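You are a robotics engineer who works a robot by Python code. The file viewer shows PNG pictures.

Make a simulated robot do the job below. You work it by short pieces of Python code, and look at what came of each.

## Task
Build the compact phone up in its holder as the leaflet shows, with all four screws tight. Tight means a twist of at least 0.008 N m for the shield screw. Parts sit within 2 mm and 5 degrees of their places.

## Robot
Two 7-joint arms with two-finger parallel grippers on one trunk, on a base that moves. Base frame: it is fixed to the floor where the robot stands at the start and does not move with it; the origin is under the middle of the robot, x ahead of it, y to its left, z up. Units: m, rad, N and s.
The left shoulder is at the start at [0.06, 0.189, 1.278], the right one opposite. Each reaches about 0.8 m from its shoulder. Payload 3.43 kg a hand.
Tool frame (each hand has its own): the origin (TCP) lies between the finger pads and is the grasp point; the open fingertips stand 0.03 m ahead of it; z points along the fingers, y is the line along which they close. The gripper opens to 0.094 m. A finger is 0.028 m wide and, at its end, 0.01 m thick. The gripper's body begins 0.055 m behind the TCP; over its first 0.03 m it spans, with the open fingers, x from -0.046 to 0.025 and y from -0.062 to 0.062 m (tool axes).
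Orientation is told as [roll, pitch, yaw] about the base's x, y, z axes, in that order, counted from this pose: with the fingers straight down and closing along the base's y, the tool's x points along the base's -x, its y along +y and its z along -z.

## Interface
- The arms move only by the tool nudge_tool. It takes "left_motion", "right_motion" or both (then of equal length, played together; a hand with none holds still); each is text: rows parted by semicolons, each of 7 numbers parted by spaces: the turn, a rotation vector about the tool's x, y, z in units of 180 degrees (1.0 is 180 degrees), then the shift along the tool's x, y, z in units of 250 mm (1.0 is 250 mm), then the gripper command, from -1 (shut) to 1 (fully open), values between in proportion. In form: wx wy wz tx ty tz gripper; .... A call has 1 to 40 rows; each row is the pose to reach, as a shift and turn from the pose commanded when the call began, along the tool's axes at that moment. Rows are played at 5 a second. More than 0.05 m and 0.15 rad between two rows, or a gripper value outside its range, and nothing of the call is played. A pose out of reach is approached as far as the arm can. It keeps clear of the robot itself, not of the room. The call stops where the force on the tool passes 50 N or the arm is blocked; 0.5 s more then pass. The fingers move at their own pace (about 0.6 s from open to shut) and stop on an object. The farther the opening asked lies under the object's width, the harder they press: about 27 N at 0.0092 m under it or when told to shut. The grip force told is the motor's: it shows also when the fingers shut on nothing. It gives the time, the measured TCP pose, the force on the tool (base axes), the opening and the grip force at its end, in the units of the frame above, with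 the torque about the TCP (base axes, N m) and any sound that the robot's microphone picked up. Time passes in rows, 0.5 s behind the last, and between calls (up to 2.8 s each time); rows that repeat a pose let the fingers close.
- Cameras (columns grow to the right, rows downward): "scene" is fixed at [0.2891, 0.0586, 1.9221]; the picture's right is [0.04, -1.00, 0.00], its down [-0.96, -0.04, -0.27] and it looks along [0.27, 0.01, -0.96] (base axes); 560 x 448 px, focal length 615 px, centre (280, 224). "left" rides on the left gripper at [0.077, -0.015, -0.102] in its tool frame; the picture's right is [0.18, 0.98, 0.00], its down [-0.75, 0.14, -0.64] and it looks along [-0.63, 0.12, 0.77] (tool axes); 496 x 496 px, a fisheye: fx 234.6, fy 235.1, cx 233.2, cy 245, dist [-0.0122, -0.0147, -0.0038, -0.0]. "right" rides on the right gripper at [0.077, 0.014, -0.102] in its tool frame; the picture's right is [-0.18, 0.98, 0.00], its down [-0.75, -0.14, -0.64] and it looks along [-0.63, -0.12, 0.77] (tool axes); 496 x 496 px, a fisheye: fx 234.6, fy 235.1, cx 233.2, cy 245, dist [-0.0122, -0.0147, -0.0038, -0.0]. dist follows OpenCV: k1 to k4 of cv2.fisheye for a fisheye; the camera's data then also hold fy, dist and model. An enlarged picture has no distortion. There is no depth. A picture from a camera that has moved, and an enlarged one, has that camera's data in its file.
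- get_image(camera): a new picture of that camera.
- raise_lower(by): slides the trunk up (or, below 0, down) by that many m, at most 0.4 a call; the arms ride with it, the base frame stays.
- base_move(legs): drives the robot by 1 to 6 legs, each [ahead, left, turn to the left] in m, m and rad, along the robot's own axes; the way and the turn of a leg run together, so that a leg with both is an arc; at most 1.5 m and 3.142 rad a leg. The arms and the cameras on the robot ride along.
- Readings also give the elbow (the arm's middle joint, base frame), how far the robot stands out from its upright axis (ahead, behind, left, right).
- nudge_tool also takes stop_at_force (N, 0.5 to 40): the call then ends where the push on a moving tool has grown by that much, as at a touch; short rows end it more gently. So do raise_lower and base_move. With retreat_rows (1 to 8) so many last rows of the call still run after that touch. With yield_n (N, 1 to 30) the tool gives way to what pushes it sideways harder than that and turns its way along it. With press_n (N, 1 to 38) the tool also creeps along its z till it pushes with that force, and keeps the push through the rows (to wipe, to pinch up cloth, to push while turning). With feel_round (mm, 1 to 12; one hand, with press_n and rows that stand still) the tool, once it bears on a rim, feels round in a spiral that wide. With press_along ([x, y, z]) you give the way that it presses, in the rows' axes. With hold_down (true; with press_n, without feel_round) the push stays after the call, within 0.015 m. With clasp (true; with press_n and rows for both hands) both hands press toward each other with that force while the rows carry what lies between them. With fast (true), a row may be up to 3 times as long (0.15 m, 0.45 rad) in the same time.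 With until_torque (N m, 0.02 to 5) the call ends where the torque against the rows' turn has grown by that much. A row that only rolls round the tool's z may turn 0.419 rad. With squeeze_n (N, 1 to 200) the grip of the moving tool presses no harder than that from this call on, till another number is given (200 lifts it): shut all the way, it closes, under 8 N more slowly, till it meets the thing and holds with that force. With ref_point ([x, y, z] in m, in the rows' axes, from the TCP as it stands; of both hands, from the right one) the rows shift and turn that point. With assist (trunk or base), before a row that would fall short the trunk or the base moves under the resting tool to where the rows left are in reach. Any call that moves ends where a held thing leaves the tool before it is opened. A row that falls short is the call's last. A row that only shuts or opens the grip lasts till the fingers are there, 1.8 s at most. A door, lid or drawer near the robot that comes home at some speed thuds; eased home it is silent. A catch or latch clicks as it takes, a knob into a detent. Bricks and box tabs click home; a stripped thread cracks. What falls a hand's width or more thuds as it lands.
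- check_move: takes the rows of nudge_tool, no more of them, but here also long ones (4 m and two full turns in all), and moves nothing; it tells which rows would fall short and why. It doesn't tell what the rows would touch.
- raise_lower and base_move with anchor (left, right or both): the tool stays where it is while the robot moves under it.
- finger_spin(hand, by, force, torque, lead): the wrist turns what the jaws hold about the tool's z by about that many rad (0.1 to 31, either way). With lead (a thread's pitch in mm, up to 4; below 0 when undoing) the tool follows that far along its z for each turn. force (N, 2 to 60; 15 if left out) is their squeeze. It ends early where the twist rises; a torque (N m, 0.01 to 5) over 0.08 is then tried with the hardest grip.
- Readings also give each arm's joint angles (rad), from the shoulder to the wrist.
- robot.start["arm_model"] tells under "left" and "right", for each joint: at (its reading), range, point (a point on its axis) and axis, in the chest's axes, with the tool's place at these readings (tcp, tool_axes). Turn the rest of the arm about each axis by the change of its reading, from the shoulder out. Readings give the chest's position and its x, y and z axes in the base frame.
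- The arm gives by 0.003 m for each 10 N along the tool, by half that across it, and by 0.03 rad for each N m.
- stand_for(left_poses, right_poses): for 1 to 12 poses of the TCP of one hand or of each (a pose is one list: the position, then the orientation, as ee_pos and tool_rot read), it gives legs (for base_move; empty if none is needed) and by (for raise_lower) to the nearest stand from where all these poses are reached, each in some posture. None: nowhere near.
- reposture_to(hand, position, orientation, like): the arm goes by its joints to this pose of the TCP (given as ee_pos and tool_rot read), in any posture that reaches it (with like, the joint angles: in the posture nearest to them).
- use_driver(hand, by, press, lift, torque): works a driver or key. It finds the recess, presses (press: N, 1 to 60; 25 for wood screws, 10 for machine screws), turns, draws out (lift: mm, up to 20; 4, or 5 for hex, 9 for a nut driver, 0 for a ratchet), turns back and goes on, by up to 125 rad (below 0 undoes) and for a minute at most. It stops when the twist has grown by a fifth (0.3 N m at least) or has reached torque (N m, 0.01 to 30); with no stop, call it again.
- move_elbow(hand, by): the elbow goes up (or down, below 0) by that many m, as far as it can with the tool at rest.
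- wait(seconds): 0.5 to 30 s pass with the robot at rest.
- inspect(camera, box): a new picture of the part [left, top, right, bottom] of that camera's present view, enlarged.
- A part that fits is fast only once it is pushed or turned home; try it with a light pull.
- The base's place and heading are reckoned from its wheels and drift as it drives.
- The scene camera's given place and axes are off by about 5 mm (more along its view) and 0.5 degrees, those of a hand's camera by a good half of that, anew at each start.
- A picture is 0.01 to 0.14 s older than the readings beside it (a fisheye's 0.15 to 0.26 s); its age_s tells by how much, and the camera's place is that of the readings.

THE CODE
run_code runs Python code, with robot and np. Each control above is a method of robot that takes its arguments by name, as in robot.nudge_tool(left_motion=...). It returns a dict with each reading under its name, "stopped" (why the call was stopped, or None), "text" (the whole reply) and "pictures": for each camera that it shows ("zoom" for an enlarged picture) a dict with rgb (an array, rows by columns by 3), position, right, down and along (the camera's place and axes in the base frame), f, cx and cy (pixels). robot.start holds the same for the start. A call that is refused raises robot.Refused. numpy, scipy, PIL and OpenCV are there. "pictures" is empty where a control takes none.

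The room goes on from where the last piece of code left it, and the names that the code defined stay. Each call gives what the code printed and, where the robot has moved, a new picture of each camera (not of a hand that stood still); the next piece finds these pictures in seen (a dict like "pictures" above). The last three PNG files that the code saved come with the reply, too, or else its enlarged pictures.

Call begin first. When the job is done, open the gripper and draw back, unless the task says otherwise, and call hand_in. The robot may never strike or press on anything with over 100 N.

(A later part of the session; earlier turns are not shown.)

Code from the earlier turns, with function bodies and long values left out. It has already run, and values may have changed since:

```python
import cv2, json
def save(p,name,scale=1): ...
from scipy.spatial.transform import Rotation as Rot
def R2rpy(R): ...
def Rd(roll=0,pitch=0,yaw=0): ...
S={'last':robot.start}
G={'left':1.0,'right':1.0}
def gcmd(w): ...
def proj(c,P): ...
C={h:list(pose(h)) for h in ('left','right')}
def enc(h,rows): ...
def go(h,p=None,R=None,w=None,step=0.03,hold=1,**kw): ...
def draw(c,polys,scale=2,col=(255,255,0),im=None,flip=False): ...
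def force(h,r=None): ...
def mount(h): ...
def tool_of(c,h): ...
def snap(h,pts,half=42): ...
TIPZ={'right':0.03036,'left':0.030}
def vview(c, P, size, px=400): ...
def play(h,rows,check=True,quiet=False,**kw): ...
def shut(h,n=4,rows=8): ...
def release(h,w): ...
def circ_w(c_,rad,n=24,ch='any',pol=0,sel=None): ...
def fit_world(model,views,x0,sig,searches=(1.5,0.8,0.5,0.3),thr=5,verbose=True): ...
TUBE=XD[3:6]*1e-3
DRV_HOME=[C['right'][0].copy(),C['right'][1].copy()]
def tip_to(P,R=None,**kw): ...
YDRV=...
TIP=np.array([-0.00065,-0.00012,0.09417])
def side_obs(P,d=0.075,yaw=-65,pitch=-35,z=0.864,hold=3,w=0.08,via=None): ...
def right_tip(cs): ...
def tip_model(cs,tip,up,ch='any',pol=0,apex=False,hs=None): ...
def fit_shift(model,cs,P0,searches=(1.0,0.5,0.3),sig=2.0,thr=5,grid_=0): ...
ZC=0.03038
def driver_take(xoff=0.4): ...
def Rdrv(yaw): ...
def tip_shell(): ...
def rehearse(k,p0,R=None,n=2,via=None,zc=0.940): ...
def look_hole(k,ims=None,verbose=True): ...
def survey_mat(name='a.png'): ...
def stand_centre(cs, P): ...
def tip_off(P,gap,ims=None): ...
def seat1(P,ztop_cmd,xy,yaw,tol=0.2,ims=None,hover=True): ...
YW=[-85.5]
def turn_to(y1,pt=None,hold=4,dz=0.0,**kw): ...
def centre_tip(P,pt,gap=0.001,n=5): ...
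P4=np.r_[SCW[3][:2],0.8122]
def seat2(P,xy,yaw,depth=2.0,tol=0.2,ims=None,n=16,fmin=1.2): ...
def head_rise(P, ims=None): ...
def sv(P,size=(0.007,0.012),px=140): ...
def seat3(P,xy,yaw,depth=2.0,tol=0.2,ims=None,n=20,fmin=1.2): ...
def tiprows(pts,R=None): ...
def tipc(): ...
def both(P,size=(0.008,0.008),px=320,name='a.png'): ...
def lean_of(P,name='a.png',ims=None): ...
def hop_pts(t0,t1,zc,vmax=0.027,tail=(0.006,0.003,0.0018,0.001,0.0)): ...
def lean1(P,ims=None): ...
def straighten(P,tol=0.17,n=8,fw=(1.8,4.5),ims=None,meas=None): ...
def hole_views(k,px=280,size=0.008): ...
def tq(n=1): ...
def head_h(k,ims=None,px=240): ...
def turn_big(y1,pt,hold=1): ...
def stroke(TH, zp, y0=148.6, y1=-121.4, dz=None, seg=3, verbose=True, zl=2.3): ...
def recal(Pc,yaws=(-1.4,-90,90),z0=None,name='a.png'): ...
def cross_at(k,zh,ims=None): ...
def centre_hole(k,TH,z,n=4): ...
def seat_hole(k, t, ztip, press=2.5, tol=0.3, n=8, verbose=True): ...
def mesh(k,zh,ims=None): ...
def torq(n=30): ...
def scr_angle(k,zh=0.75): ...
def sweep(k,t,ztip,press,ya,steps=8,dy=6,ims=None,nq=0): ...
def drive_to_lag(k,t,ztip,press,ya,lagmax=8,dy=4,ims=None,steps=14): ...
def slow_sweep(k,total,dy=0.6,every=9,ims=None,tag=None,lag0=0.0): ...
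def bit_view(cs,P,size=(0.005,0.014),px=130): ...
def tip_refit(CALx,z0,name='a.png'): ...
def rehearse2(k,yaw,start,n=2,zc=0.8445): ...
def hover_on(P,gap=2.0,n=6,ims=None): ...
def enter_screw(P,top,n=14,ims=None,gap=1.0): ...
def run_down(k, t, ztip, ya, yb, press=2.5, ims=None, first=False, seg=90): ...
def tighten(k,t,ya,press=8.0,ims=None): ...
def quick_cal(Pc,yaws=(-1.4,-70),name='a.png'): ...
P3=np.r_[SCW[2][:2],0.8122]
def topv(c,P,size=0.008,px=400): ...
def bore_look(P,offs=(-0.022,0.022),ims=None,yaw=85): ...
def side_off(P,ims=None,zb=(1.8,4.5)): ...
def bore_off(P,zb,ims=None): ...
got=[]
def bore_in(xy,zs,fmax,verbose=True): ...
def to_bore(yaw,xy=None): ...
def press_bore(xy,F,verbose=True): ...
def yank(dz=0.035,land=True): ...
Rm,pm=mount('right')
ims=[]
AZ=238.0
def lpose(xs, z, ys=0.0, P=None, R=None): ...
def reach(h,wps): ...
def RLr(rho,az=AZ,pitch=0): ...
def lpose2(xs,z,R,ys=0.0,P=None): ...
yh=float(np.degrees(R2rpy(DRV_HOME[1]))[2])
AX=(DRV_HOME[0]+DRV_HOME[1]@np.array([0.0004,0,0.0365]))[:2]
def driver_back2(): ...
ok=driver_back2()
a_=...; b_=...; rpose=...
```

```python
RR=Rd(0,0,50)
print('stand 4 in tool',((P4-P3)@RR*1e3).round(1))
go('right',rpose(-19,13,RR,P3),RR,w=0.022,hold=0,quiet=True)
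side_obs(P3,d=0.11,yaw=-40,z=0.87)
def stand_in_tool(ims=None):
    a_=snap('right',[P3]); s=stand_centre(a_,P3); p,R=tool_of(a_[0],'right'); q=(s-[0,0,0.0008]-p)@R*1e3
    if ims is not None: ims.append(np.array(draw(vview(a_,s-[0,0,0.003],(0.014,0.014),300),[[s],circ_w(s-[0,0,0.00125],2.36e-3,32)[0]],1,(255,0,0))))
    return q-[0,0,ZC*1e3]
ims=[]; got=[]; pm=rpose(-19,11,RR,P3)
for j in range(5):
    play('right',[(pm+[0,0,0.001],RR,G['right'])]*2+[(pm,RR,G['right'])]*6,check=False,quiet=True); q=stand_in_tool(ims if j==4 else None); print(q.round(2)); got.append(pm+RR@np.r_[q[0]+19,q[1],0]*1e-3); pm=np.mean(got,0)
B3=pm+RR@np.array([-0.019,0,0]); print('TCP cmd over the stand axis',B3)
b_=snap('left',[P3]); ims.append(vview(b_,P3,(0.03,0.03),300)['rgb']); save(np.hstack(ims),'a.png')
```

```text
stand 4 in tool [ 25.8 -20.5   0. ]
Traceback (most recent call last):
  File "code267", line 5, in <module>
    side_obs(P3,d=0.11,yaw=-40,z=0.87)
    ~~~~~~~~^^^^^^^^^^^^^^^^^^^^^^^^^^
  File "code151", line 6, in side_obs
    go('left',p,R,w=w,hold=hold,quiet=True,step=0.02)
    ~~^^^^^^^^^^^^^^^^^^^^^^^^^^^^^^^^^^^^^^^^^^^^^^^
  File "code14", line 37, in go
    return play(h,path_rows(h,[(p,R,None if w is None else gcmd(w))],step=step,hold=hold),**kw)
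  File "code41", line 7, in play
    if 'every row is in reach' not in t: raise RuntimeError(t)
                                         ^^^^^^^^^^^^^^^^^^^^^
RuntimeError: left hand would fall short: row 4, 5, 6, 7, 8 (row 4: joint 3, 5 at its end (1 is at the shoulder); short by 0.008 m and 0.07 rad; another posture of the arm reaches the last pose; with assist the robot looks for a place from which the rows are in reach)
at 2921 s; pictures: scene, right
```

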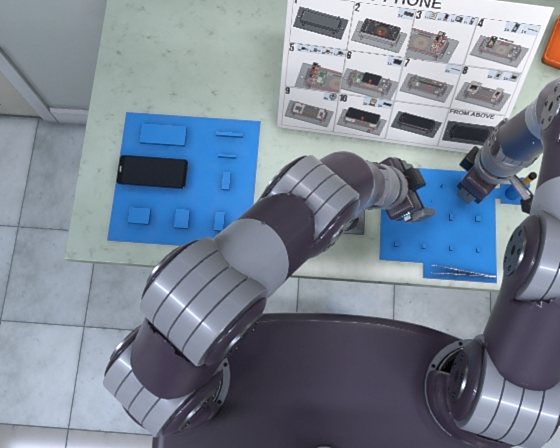

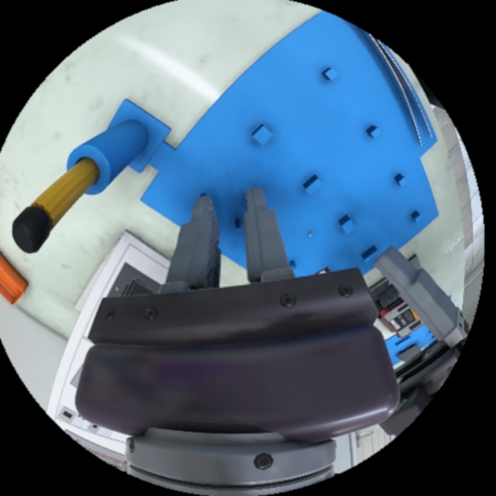

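```python
def cam_obs(P,az,dist,yaw=-65,pitch=-35,z=0.872,w=0.012,via=None,hold=3):
    Rm,pm_=mount('left'); R=Rd(0,pitch,yaw); c=np.r_[P[:2]+dist*np.array([np.cos(np.radians(az)),np.sin(np.radians(az))]),0]; p=c-R@pm_; p[2]=z
    if via is not None:
        go('left',np.r_[C['left'][0][:2],via],hold=0,quiet=True); go('left',np.r_[p[:2],via],R,w=w,hold=0,quiet=True,step=0.025)
    go('left',p,R,w=w,hold=hold,quiet=True,step=0.02); print('left tcp',p.round(3),'cam',(p+R@pm_).round(3))
cam_obs(P3,138,0.20)
def stand_in_tool(ims=None):
    a_=snap('right',[P3]); s=stand_centre(a_,P3); p,R=tool_of(a_[0],'right'); q=(s-[0,0,0.0008]-p)@R*1e3
    if ims is not None: ims.append(np.array(draw(vview(a_,s-[0,0,0.003],(0.014,0.014),300),[[s],circ_w(s-[0,0,0.00125],2.36e-3,32)[0]],1,(255,0,0))))
    return q-[0,0,ZC*1e3]
ims=[]; got=[]; pm=rpose(-19,11,RR,P3)
for j in range(5):
    play('right',[(pm+[0,0,0.001],RR,G['right'])]*2+[(pm,RR,G['right'])]*6,check=False,quiet=True); q=stand_in_tool(ims if j==4 else None); print(q.round(2)); got.append(pm+RR@np.r_[q[0]+19,q[1],0]*1e-3); pm=np.mean(got,0)
B3=pm+RR@np.array([-0.019,0,0]); print('TCP cmd over the stand axis',B3)
b_=snap('left',[P3]); ims.append(vview(b_,P3,(0.03,0.03),300)['rgb']); save(np.hstack(ims),'a.png')
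```

```text
left tcp [ 0.589 -0.227  0.872] cam [ 0.529 -0.131  0.909]
[-18.25   0.01   3.34]
[-19.01   0.26   3.28]
[-18.24   0.6    2.88]
[-18.35   0.22   2.81]
[-19.27   0.39   2.85]
TCP cmd over the stand axis [ 0.6767 -0.2652  0.8449]
at 2931 s; pictures: scene, left, a.png
```

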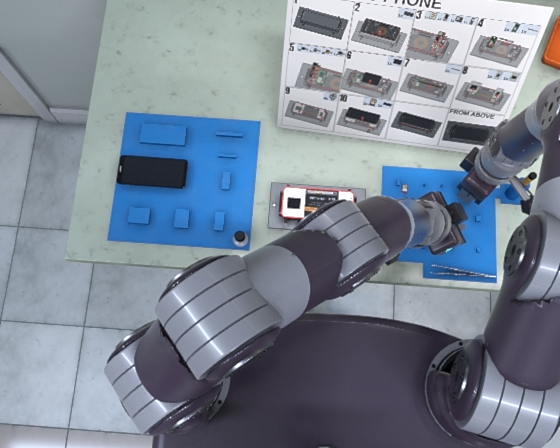

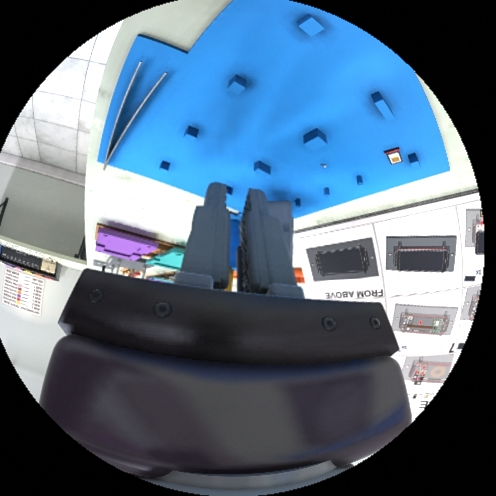

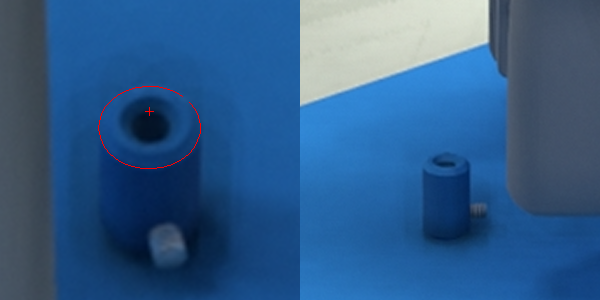

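```python
def at3(x,z,y=-0.3): return np.r_[(B3+RR@np.array([x,y,0])*1e-3)[:2],0.8035+ZC+z*1e-3]
def gap_view(px=300,size=(0.016,0.014)):
    Pq=P3-[0,0,0.0055]+RR[:,0]*0.002; b_=snap('left',[Pq]); return vview(b_,Pq,size,px)
shut('right',10,rows=6)
go('right',at3(19,5.5),hold=3,step=0.003,quiet=True,check=False); ims=[]
for x in (17.5,16.8,16.2,15.6,15.0,14.4):
    play('right',[(at3(x,5.5),RR,-1.0)]*6,check=False,quiet=True); f=force('right')@RR; print(x,f.round(2)); ims.append(gap_view(200)['rgb'])
    if f[0]>2.0: break
play('right',[(at3(18,5.5),RR,-1.0)]*3,check=False,quiet=True)
save(np.hstack(ims),'a.png')
```

```text
right at [ 0.6645 -0.2798  0.8449] [ 0.  0. 50.] err [ 0.   0.7 -0.7] [0.  0.1 0.2] F [0.06, -0.03, 0.08] w 0.0 gf 14.9
17.5 [-0.07 -0.12 -0.18]
16.8 [ 0.07 -0.02  0.25]
16.2 [ 0.14 -0.08 -0.14]
15.6 [-0.11 -0.42  0.2 ]
15.0 [ 1.16  0.66 -0.33]
14.4 [ 4.69 -0.33 -0.49]
at 2943 s; pictures: scene, right, a.png
```

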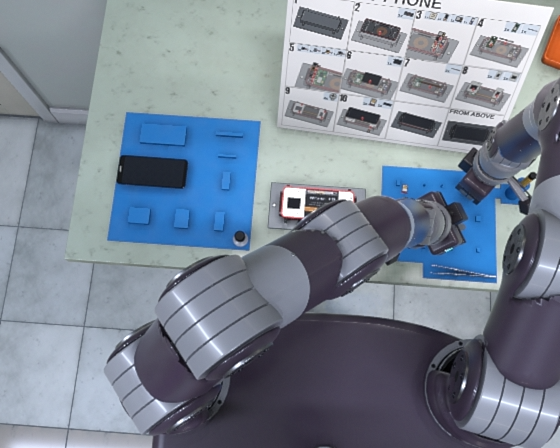

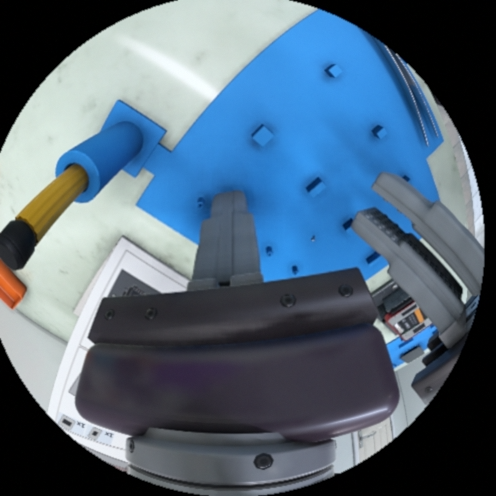

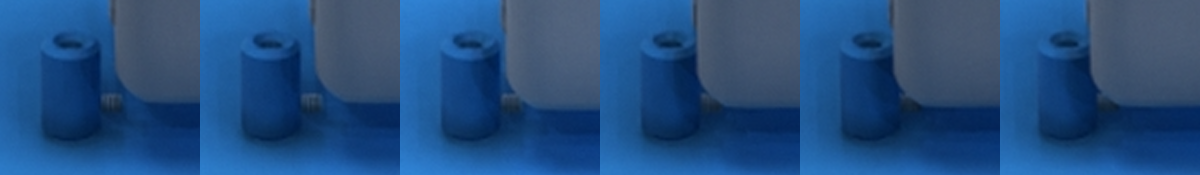

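```python
def gap_meas(ims=None):
    v=gap_view(400); im=np.float32(v['rgb']); mm=25.0
    red=cv2.GaussianBlur(im[...,0]/(im[...,2]+5),(0,0),1.5); L_=cv2.GaussianBlur(im[...,2],(0,0),1.5)
    r0=int(proj(v,P3-[0,0,0.003])[1]); pr=L_[r0:r0+60].mean(0); xl=np.gradient(pr)[20:160].argmin()+20
    pf=red[20:70].mean(0); xf=np.gradient(pf)[120:380].argmax()+120
    pz=red[:,min(xf+110,380):min(xf+150,399)].mean(1); zf=np.gradient(pz)[150:345].argmin()+150
    pb=np.gradient(L_[:,xl+45:xl+75].mean(1)); zb=pb[230:330].argmax()+230
    if ims is not None:
        o=v['rgb'].copy(); cv2.line(o,(xl,100),(xl,300),(255,0,0)); cv2.line(o,(xf,10),(xf,100),(255,0,0)); cv2.line(o,(xf+60,zf),(399,zf),(255,0,0)); cv2.line(o,(xl,zb),(xl+120,zb),(255,0,0)); ims.append(np.uint8(255*(o/255.)**0.7))
    return (xf-xl)/mm-2.4,(zf-zb)/mm
release('right',0.0098); ims=[]
g_=gcmd(0.0098)
for x,z in ((16.5,5.5),(16.0,1.5),(15.5,0.8)):
    play('right',[(at3(x,z),RR,g_)]*7,check=False,quiet=True); print(x,z,np.round(gap_meas(ims),2),(force('right')@RR).round(2))
a_=snap('right',[P3]); ims.append(vview(a_,P3-[0,0,0.005],(0.016,0.014),400)['rgb'])
save(np.vstack([np.hstack(ims[:2]),np.hstack(ims[2:])]),'a.png')
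```

```text
right at [ 0.6653 -0.2792  0.8394] [ 0.  0. 50.] err [-0.  -1.2 -2.3] [0.3 0.1 0.2] F [0.02, -0.31, -0.06] w 0.0099 gf 0.0
16.5 5.5 [3.   0.56] [ 0.07 -0.18  0.02]
16.0 1.5 [-1.2   1.64] [-0.09 -0.06 -0.3 ]
15.5 0.8 [-1.2  1.6] [ 0.04 -0.02  0.14]
at 2949 s; pictures: scene, right, a.png
```

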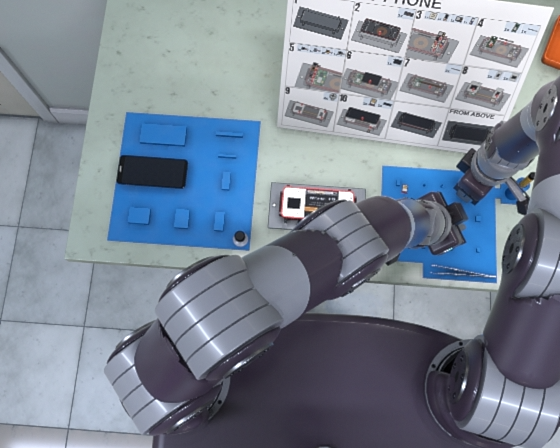

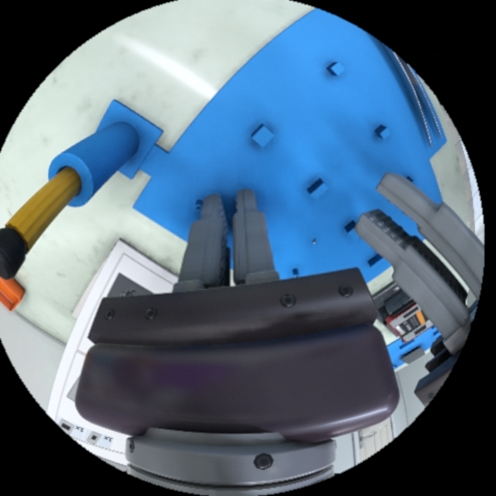

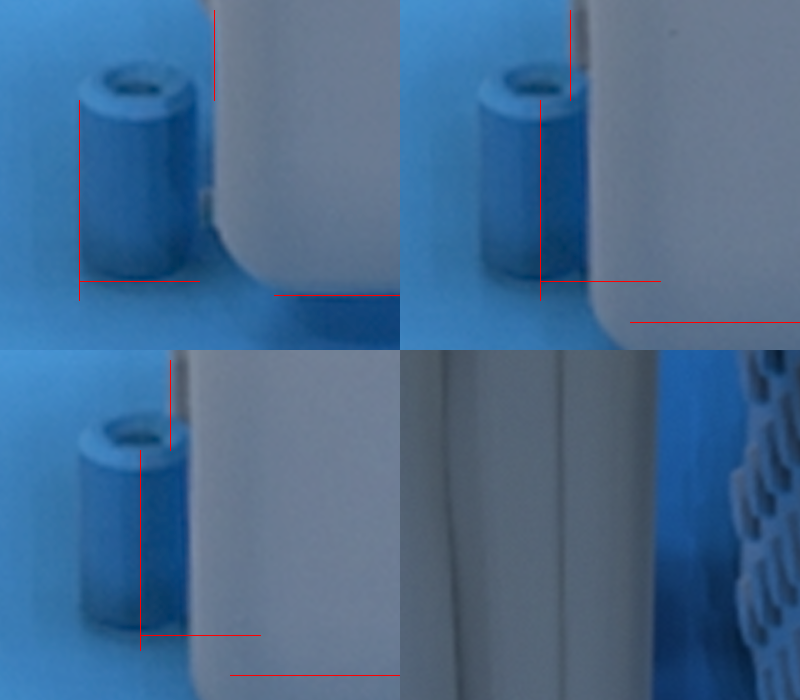

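```python
ims=[]
def gv(): v=gap_view(330,(0.016,0.016)); return np.uint8(255*(v['rgb']/255.)**0.7)
r=shut('right',14,rows=7); print((force('right')@RR).round(2)); ims.append(gv())
p0=C['right'][0].copy()
r=play('right',[(p0+RR[:,0]*0.006,RR,-1.0)]*5,check=False); print((force('right')@RR).round(2)); ims.append(gv())
b_=snap('left',[P3]); ims.append(np.uint8(255*(vview(b_,P3-[0,0,0.005]+RR[:,0]*0.005,(0.024,0.024),330)['rgb']/255.)**0.7))
save(np.hstack(ims),'a.png')
```

```text
right at [ 0.6669 -0.2773  0.8347] [ 0.  0. 50.] err [0.4 1.1 0.2] [0.2 0.2 0.1] F [-0.3, -1.06, 0.37] w 0.0 gf 21.9
[ 1.   -0.45 -0.37]
right at [ 0.6631 -0.2818  0.8347] [ 0.  0. 50.] err [ 0.6 -0.2 -0.6] [0.3 0.1 0.1] F [0.15, -0.18, -0.19] w 0.0 gf 16.0
[ 0.04 -0.23  0.19]
at 2952 s; pictures: scene, right, a.png
```

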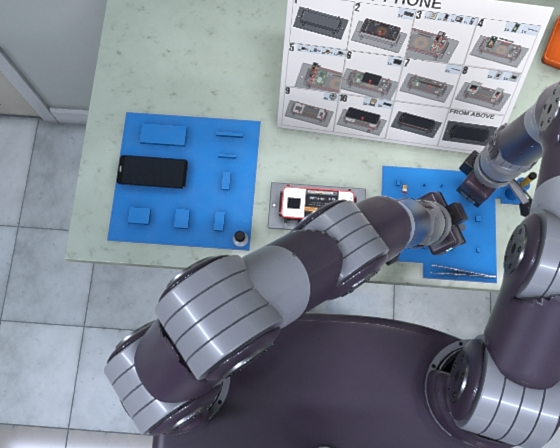

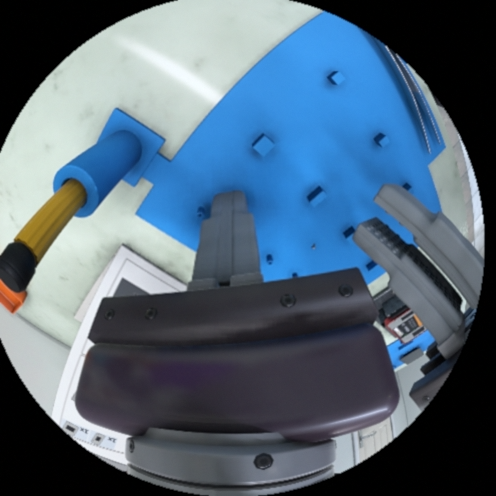

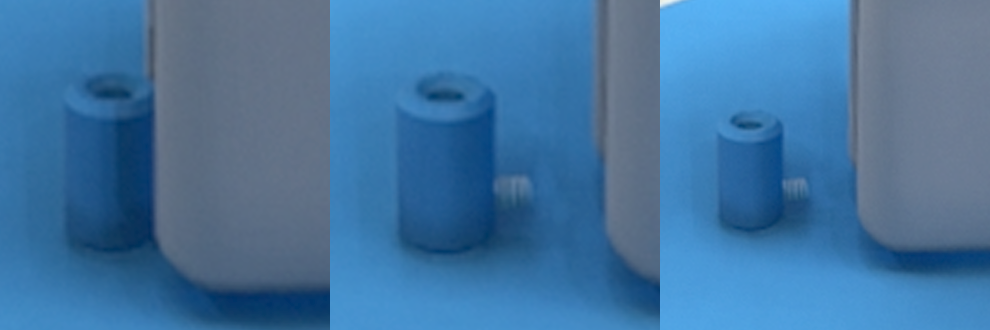

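```python
def pull3(x=15.4,z=0.7,y=-0.3,step=0.016,sq=27):
    g_=gcmd(0.0098)
    go('right',at3(22,z+0.8,y),hold=1,quiet=True,check=False); play('right',[(C['right'][0],RR,g_)]*4,check=False,quiet=True,squeeze_n=200)
    play('right',[(at3(18,z+0.5,y),RR,g_),(at3(16.2,z+0.2,y),RR,g_)]+[(at3(x,z,y),RR,g_)]*6,check=False,quiet=True); f0=force('right')@RR
    r=play('right',[(C['right'][0],RR,-1.0)]*3,check=False,quiet=True,squeeze_n=sq); i0=gv(); print('open F',f0.round(1),'shut w',r['right_gripper_width'],(force('right')@RR).round(1))
    p0=C['right'][0].copy()
    if r['right_gripper_width']>0.0022: print('caught the stand'); return i0,None
    r=play('right',[(p0+RR[:,0]*step+[0,0,0.0003],RR,-1.0)]*5,check=False,quiet=True)
    b_=snap('left',[P3]); return i0,np.uint8(255*(vview(b_,P3-[0,0,0.005]+RR[:,0]*0.008,(0.03,0.016),620)['rgb']/255.)**0.7)
i0,i1=pull3(); save(np.hstack([i0,i1[:330]]) if i1 is not None else i0,'a.png')
```

```text
open F [-0.1  0.  -0. ] shut w 0.0001 [ 0.8 -0.6 -0.4]
at 2958 s; pictures: scene, right, a.png
```

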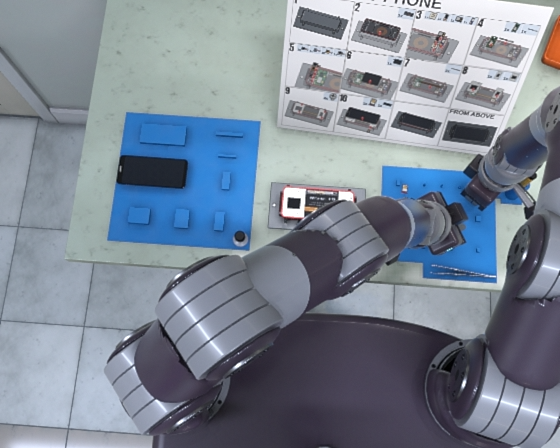

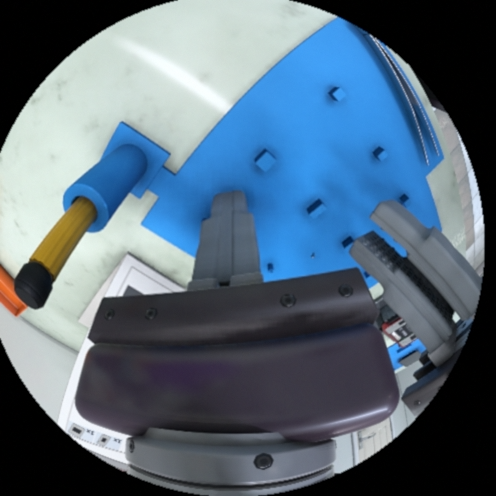

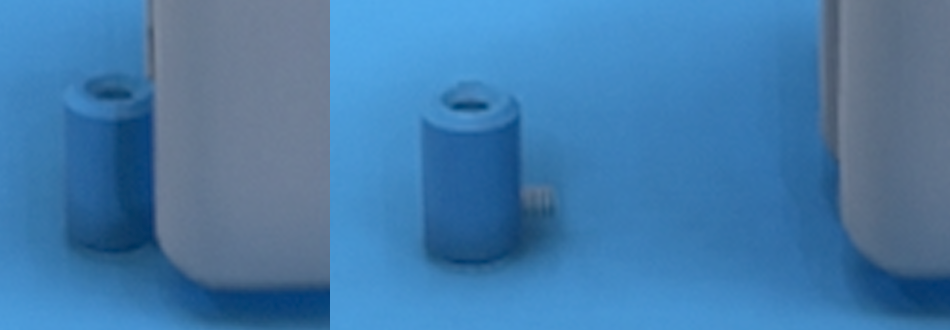

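```python
def lift3(dz=2.0,x=15.5,z=0.5,y=-0.3,v=0.8,dx=0.0,back=True):
    g_=gcmd(0.0098)
    go('right',at3(20,z+0.8,y),hold=1,quiet=True,check=False); play('right',[(C['right'][0],RR,g_)]*4,check=False,quiet=True,squeeze_n=200)
    play('right',[(at3(17.5,z+0.5,y),RR,g_),(at3(16.2,z+0.2,y),RR,g_)]+[(at3(x,z,y),RR,g_)]*6,check=False,quiet=True); f0=force('right')@RR
    r=play('right',[(C['right'][0],RR,-1.0)]*2,check=False,quiet=True); print('open F',f0.round(1),'shut w',r['right_gripper_width'],(force('right')@RR).round(1))
    if r['right_gripper_width']<0.0022:
        n=int(np.ceil(dz/v)); r=play('right',[(at3(x+dx*i/n,z+dz*i/n,y),RR,-1.0) for i in range(1,n+1)],check=False,quiet=True); print('  lifted F',(np.array(r['right_force'])@RR).round(1))
    else: print('caught the stand')
    play('right',[(C['right'][0],RR,g_)]*4,check=False,quiet=True,squeeze_n=200)
    play('right',[(C['right'][0]+RR[:,0]*0.006,RR,g_)]*4,check=False,quiet=True)
    return gv()
ims=[gv()]; ims.append(lift3(2.4)); save(np.hstack(ims),'a.png')
```

```text
open F [ 0.1  0.  -0.1] shut w 0.0 [ 0.2 -0.  -0.5]
  lifted F [0.5 0.3 0.7]
at 2965 s; pictures: scene, right, a.png
```

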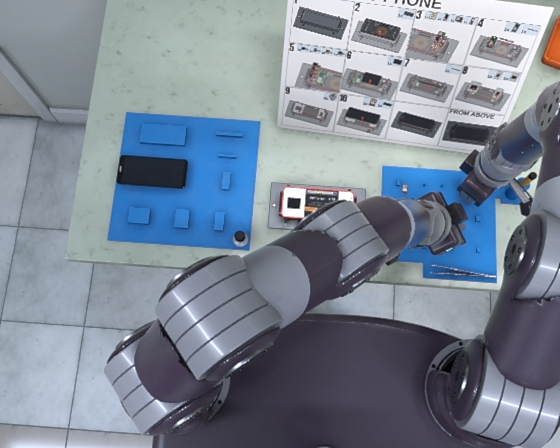

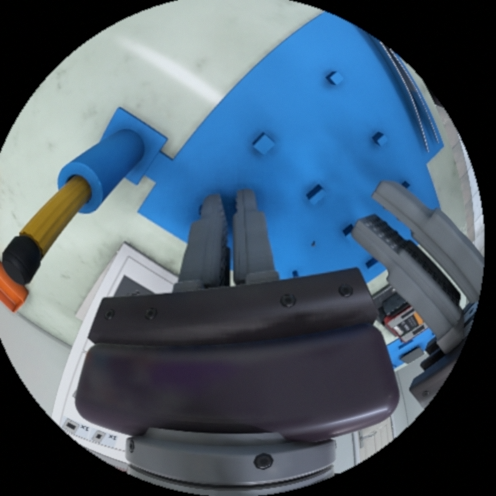

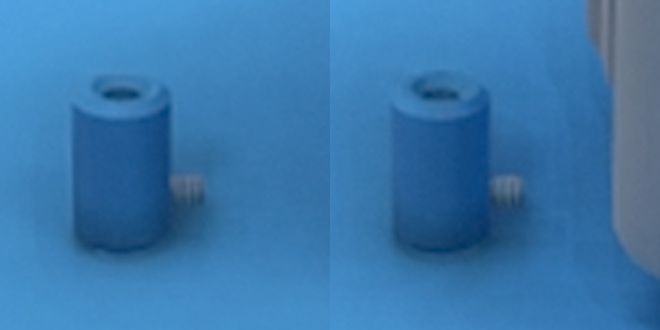

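```python
g22=gcmd(0.022)
go('right',at3(22,2.0,8.5),hold=1,quiet=True,check=False,step=0.005); play('right',[(C['right'][0],RR,g22)]*4,check=False,quiet=True,squeeze_n=200)
def topr(px=260):
    a_=snap('right',[P3]); v=vview(a_,P3-[0,0,0.0055]+RR[:,0]*0.001,(0.012,0.012),px); return np.uint8(255*(v['rgb']/255.)**0.7)
ims=[]
play('right',[(at3(18,1.0,8.5),RR,g22),(at3(16.2,0.7,8.5),RR,g22)]+[(at3(15.5,0.6,8.5),RR,g22)]*5,check=False,quiet=True); ims.append(topr()); print((force('right')@RR).round(1))
for y in (9.7,10.4,11.1,11.8):
    r=play('right',[(at3(15.5,0.6,y),RR,g22)]*5,check=False,quiet=True); ims.append(topr()); f=force('right')@RR; print(y,f.round(1),r['right_gripper_width'])
    if np.linalg.norm(f)>8: break
save(np.hstack(ims),'a.png')
```

```text
[ 0.2 -0.1 -0.2]
9.7 [-0.1  0.  -0. ] 0.0219
10.4 [ 0.4 -1.4 -0.2] 0.0224
11.1 [ 0.5 -1.4  0.1] 0.0223
11.8 [ 0.8 -3.3 -0. ] 0.0227
at 2976 s; pictures: scene, right, a.png
```

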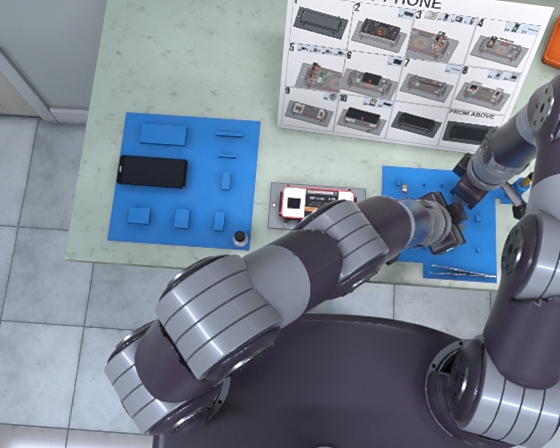

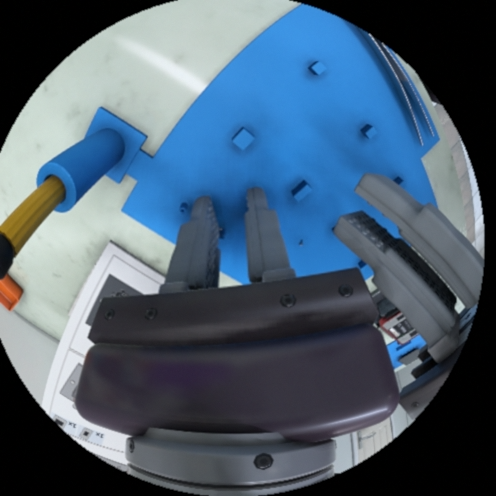

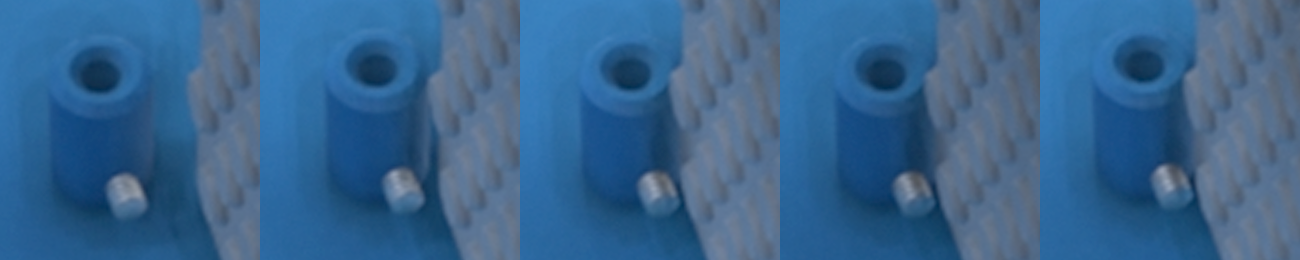

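```python
ims=[]
for y in (12.6,13.4,14.2,15.0,15.8):
    r=play('right',[(at3(15.5,0.6,y),RR,g22)]*5,check=False,quiet=True); ims.append(topr()); f=force('right')@RR; print(y,f.round(1),r['right_gripper_width'])
    if np.linalg.norm(f)>9 or np.linalg.norm(f)<1: break
save(np.hstack(ims),'a.png')
```

```text
12.6 [ 0.9 -2.7 -1.3] 0.022
13.4 [ 1.  -1.1 -2.5] 0.0222
14.2 [ 1.7 -2.3 -3.1] 0.0224
15.0 [ 1.4 -2.  -3.4] 0.0224
15.8 [ 1.4 -1.9 -3.2] 0.0225
at 2990 s; pictures: scene, right, a.png
```

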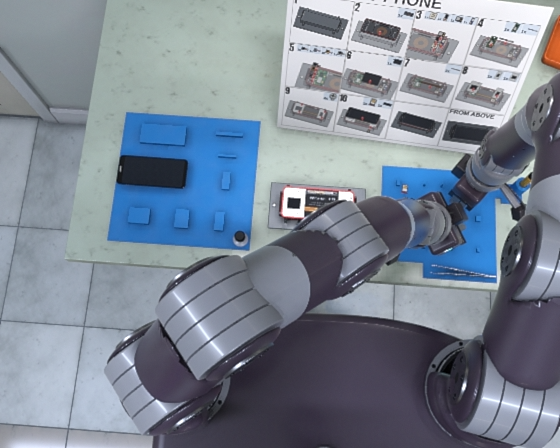

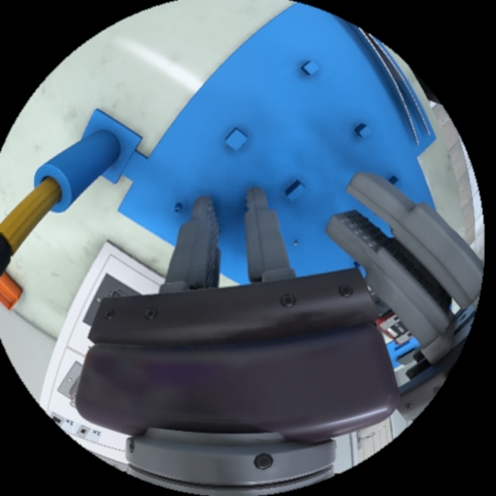

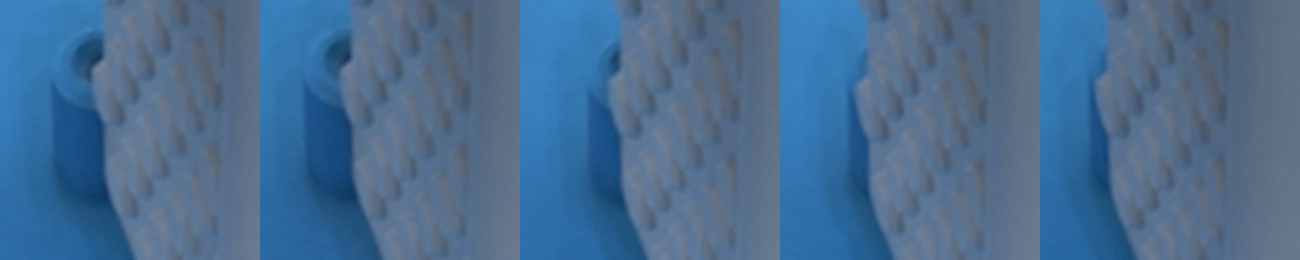

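```python
play('right',[(at3(19,0.8,15.8),RR,g22),(at3(24,1.2,15.8),RR,g22),(at3(24,2,8),RR,g22)]+[(at3(22,2,2),RR,g22)*1]*0+[(at3(24,2,8),RR,g22)]*4,check=False)
save(np.hstack([topr(330),gv()]),'a.png')
```

```text
right at [ 0.6551 -0.2784  0.8359] [ 0.  0. 50.] err [-0.   0.5 -0.1] [ 0.1  0.3 -0. ] F [-0.01, -0.14, -0.02] w 0.0218 gf 0.1
at 2995 s; pictures: scene, right, a.png
```

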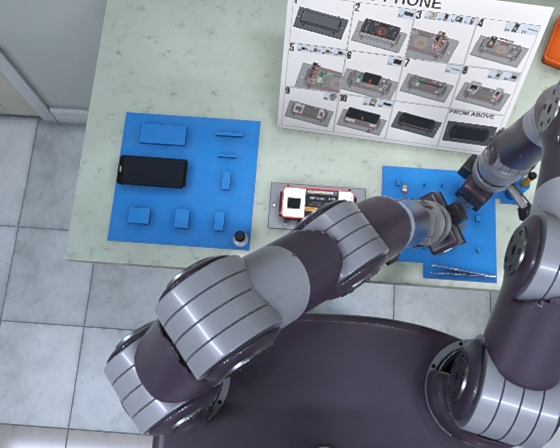

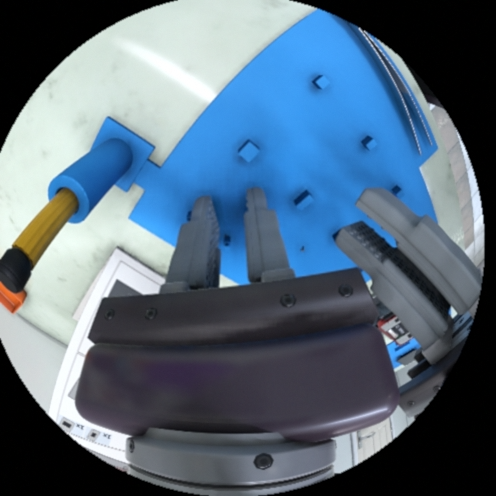

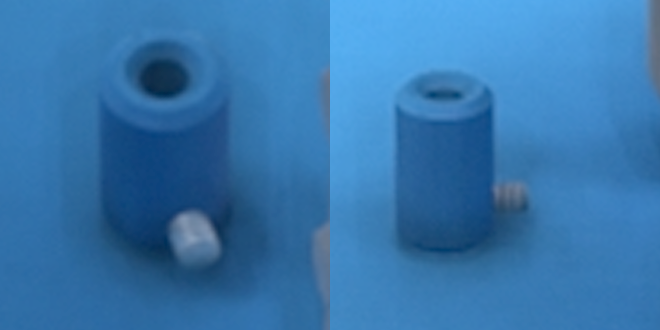

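```python
g_=gcmd(0.0098)
go('right',at3(20,2.0,-0.3),hold=1,quiet=True,check=False,step=0.004); play('right',[(C['right'][0],RR,g_)]*4,check=False,quiet=True,squeeze_n=200)
for z in (0.5,0.0,-0.5,-1.0,-1.5):
    play('right',[(at3(19,z),RR,g_)]*6,check=False,quiet=True); f=force('right'); print(z,f)
    if f[2]>1.2: break
zc=z+f[2]/3.3; print('contact at',zc)
ims=[gv()]; ims.append(lift3(3.2,x=15.45,z=zc-0.1)); save(np.hstack(ims),'a.png')
```

```text
0.5 [ 0.   -0.29 -0.03]
0.0 [ 0.02  0.03 -0.31]
-0.5 [0.01 0.   0.22]
-1.0 [-0.41 -0.18  0.22]
-1.5 [-2.25 -0.72  3.51]
contact at -0.4363636363636363
open F [ 0.4 -0.2  0.1] shut w 0.0 [ 0.3 -0.2 -0.8]
  lifted F [1.3 0.2 0.3]
at 3011 s; pictures: scene, right, a.png
```

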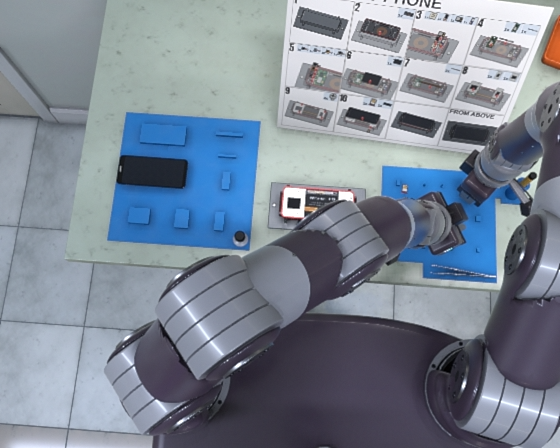

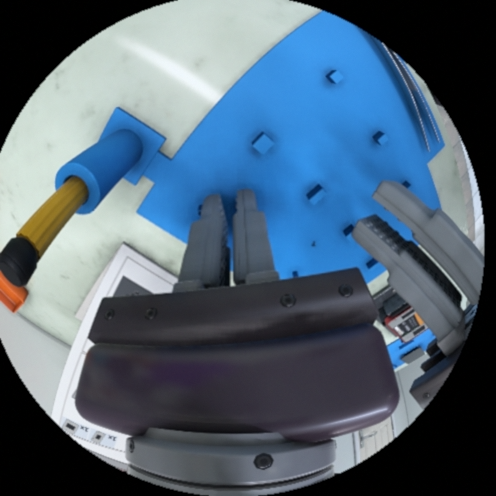

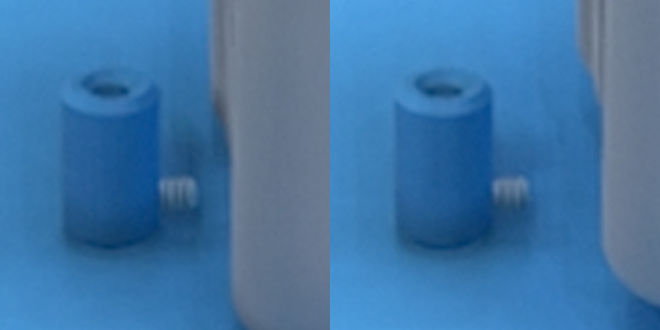

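```python
def lift_full(x=15.4,z=-0.65,y=-0.3,dz=9,v=0.75,dx=0.0):
    g_=gcmd(0.0098)
    go('right',at3(20,z+0.9,y),hold=1,quiet=True,check=False); play('right',[(C['right'][0],RR,g_)]*4,check=False,quiet=True,squeeze_n=200)
    play('right',[(at3(17.5,z+0.7,y),RR,g_),(at3(16.0,z+0.4,y),RR,g_)]+[(at3(x,z,y),RR,g_)]*6,check=False,quiet=True); f0=force('right')@RR
    r=play('right',[(C['right'][0],RR,-1.0)]*4,check=False,quiet=True); print('open F',f0.round(1),'shut w',r['right_gripper_width'],(force('right')@RR).round(1)); ims=[gv()]
    n=int(np.ceil(dz/v))
    for i in range(1,n+1):
        r=play('right',[(at3(x+dx*i/n,z+dz*i/n,y),RR,-1.0)],check=False,quiet=True); print('  %.1f'%(dz*i/n),(np.array(r['right_force'])@RR).round(1),r['right_gripper_width'])
        if i in (n//2,n): ims.append(gv())
    return ims
ims=lift_full(); save(np.hstack(ims),'a.png')
```

```text
open F [-0.   0.2  0. ] shut w 0.0 [ 0.7 -1.  -0.3]
  0.8 [ 2.  -1.2 -1.8] 0.0
  1.5 [ 3.3 -1.7  0.2] 0.0
  2.2 [ 1.3  0.3 -2.3] 0.0
  3.0 [ 1.8  0.9 -0.3] 0.0
  3.8 [ 3.  -0.3  1.4] 0.0
  4.5 [ 0.1 -1.5  0.4] 0.0
  5.2 [ 0.2 -0.1  0.3] 0.0
  6.0 [ 0.  -0.3  0.3] 0.0
  6.8 [-0.2 -0.4  0.4] 0.0
  7.5 [-0.8  0.4  0.8] 0.0
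  8.2 [-0.1  0.1  1.3] 0.0
  9.0 [0.1 0.2 0.5] 0.0
at 3021 s; pictures: scene, right, a.png
```

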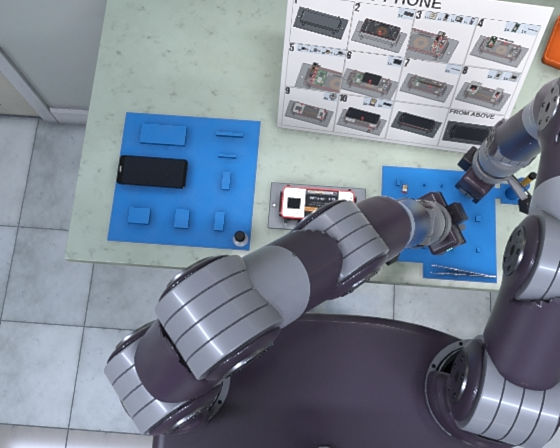

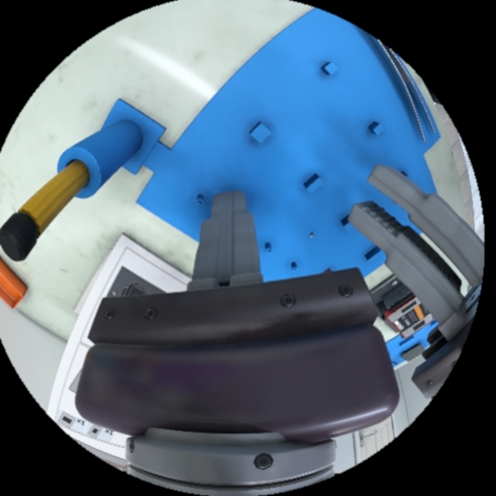

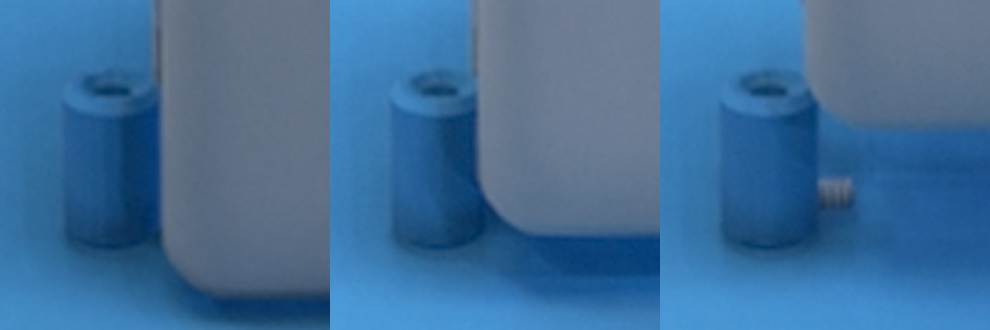

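```python
play('right',[(at3(24,10),RR,-1.0),(at3(24,25),RR,-1.0)],check=False,quiet=True)
release('right',0.03)
side_obs(P3,d=0.13,yaw=-65,z=0.885)
q=driver_take(0.4); print(q,S['last']['right_joint angles'])
YDRV[:5]=[0.93,-0.12,94.7,-0.0301,0.0001]; TIP[:]=YDRV[:3]*1e-3; YW[0]=-35.5
go('right',[0.655,-0.28,0.98],Rdrv(-3),hold=0,quiet=True); YW[0]=-3
Pc2=np.array([0.655,-0.275,0.822]); tip_to(Pc2,hold=1,quiet=True); side_obs(Pc2,d=0.09)
CALx=[]
for y_ in (-3,-60,50):
    turn_big(y_,Pc2,hold=4) if abs(y_-YW[0])>0.1 else go('right',hold=4,quiet=True)
    CALx.append((snap('right',[Pc2]),snap('left',[Pc2+[0,0,0.012]])))
ims=[]
for a_,b_ in CALx:
    t1,up=right_tip(a_); ims.append(np.vstack([np.array(draw(vview(cs,t1+[0,0,0.004],(0.012,0.016),240),[[t1],[t1+up*0.005],[t1+up*0.011]],1,(255,0,0))) for cs in (a_,b_)]))
save(np.hstack(ims),'a.png')
```

```text
right at [ 0.6615 -0.2838  0.8589] [ 0.  0. 50.] err [0.1 0.4 0.8] [ 0.3  0.2 -0.2] F [0.05, -0.04, 0.3] w 0.0301 gf 0.0
tube in tool [ 0.57 -0.19 37.63] tilt [ -0.03   0.14 -35.61]
tube in tool [ 0.61 -0.16 36.48] tilt [ -0.05   0.16 -35.64]
tube in tool [ 0.42 -0.11 36.84] tilt [ -0.05   0.16 -35.64]
right at [ 0.6695 -0.3631  0.8979] [  0.    0.  -35.5] err [-0.9  1.1  0.8] [0.2 0.1 0. ] F [0.39, -0.08, 0.72] w 0.0128 gf 27.0
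[ 0.4227 -0.1064 36.8425] [0.442, 0.661, 0.25, 1.723, 0.005, 0.511, 0.173]
at 3055 s; pictures: scene, right, left, a.png
```

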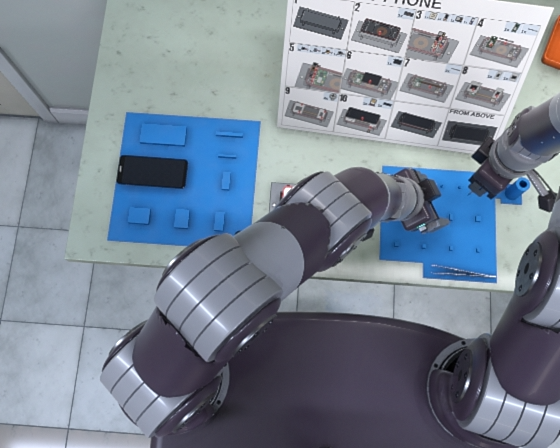

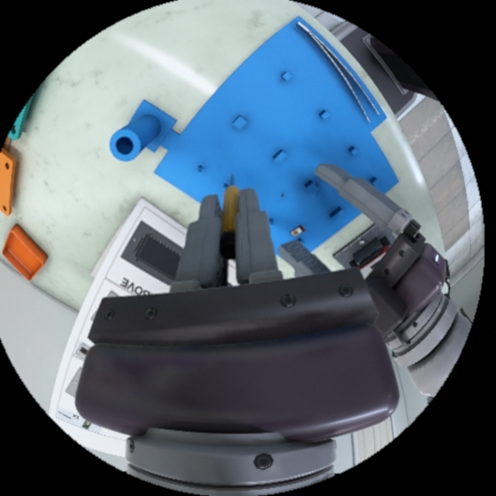

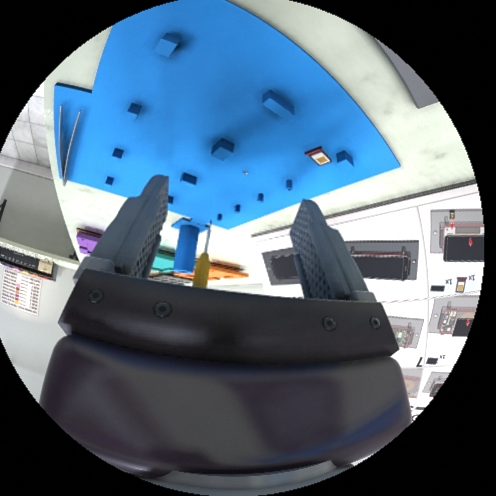

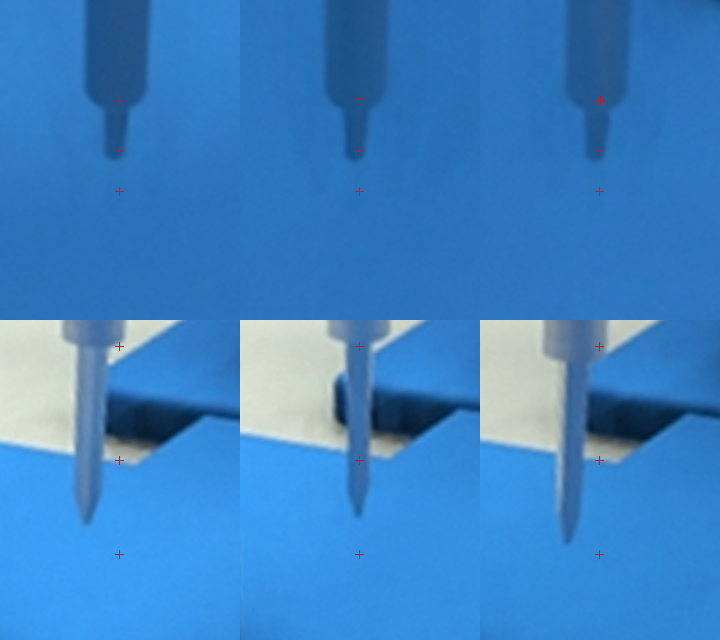

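```python
def lean_fit(CAL):
    base=[]
    for a_,b_ in CAL:
        p,R=tool_of(a_[0],'right'); t1,up=right_tip(a_); t2,v=fit_shift(lambda q:tip_model(b_,q,up),b_,t1,(0.4,0.3),grid_=2.5)
        e1=np.cross(v,[0,0,1.]); e1/=np.linalg.norm(e1); base.append((R,t2,e1,np.cross(v,e1)))
    def m(x):
        o=[]
        for k,((a_,b_),(R,t2,e1,e2)) in enumerate(zip(CAL,base)):
            up=R@np.array([x[0],x[1],-1.0]); up/=np.linalg.norm(up); o.append(tip_model(b_,t2+(x[2+2*k]*e1+x[3+2*k]*e2)*1e-3,up))
        return o
    x=fit_world(m,[c[1] for c in CAL],np.r_[YDRV[3:5],np.zeros(2*len(CAL))],[.05,.05]+[1]*(2*len(CAL)),searches=(0.5,0.4,0.3)); YDRV[3:5]=x[:2]
YDRV[:5]=[-0.6,-0.1,94.5,-0.015,0.0]; TIP[:]=YDRV[:3]*1e-3
lean_fit(CALx); tip_refit(CALx,94.5); print(YDRV)
turn_big(-3,Pc2); tip_to([0.662,-0.272,0.807],hold=3,step=0.005,quiet=True); zz=[]
for z in (0.8045,0.8038,0.8031,0.8024,0.8017,0.801):
    play('right',tiprows([[0.662,-0.272,z]]*5),check=False,quiet=True); f=force('right'); print(z,f)
    if f[2]>0.8: zz.append(z+f[2]/3.0e3)
    if f[2]>3.5: break
print(zz); play('right',tiprows([[0.662,-0.272,0.81],[0.662,-0.272,0.818]]),check=False,quiet=True)
```

```text
x [ 0.01  0.   -0.42 -0.05 -0.   -0.13 -0.47  0.03] inl [(42, 42), (39, 40), (41, 41)] sd [0.   0.   0.03 0.02 0.03 0.02 0.03 0.02]
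[[-0.67 -0.15 94.5 ]
 [-0.63 -0.17 94.5 ]
 [-0.62 -0.17 94.5 ]]
left sees tip off by [ 0.47 -0.13  0.82]
left sees tip off by [ 0.13 -0.32  0.89]
left sees tip off by [ 0.27 -0.03  0.36]
[-0.6305 -0.1671 94.5     0.0133  0.0022  1.5751  0.631   0.033 ]
0.8045 [ 0.13 -0.03 -0.54]
0.8038 [-0.03 -0.26 -0.02]
0.8031 [-0.08  0.01 -0.47]
0.8024 [ 0.13 -0.07  1.94]
0.8017 [0.55 0.06 3.56]
[np.float64(0.8030466666666667), np.float64(0.8028866666666666)]
at 3065 s; pictures: scene, right, a.png
```

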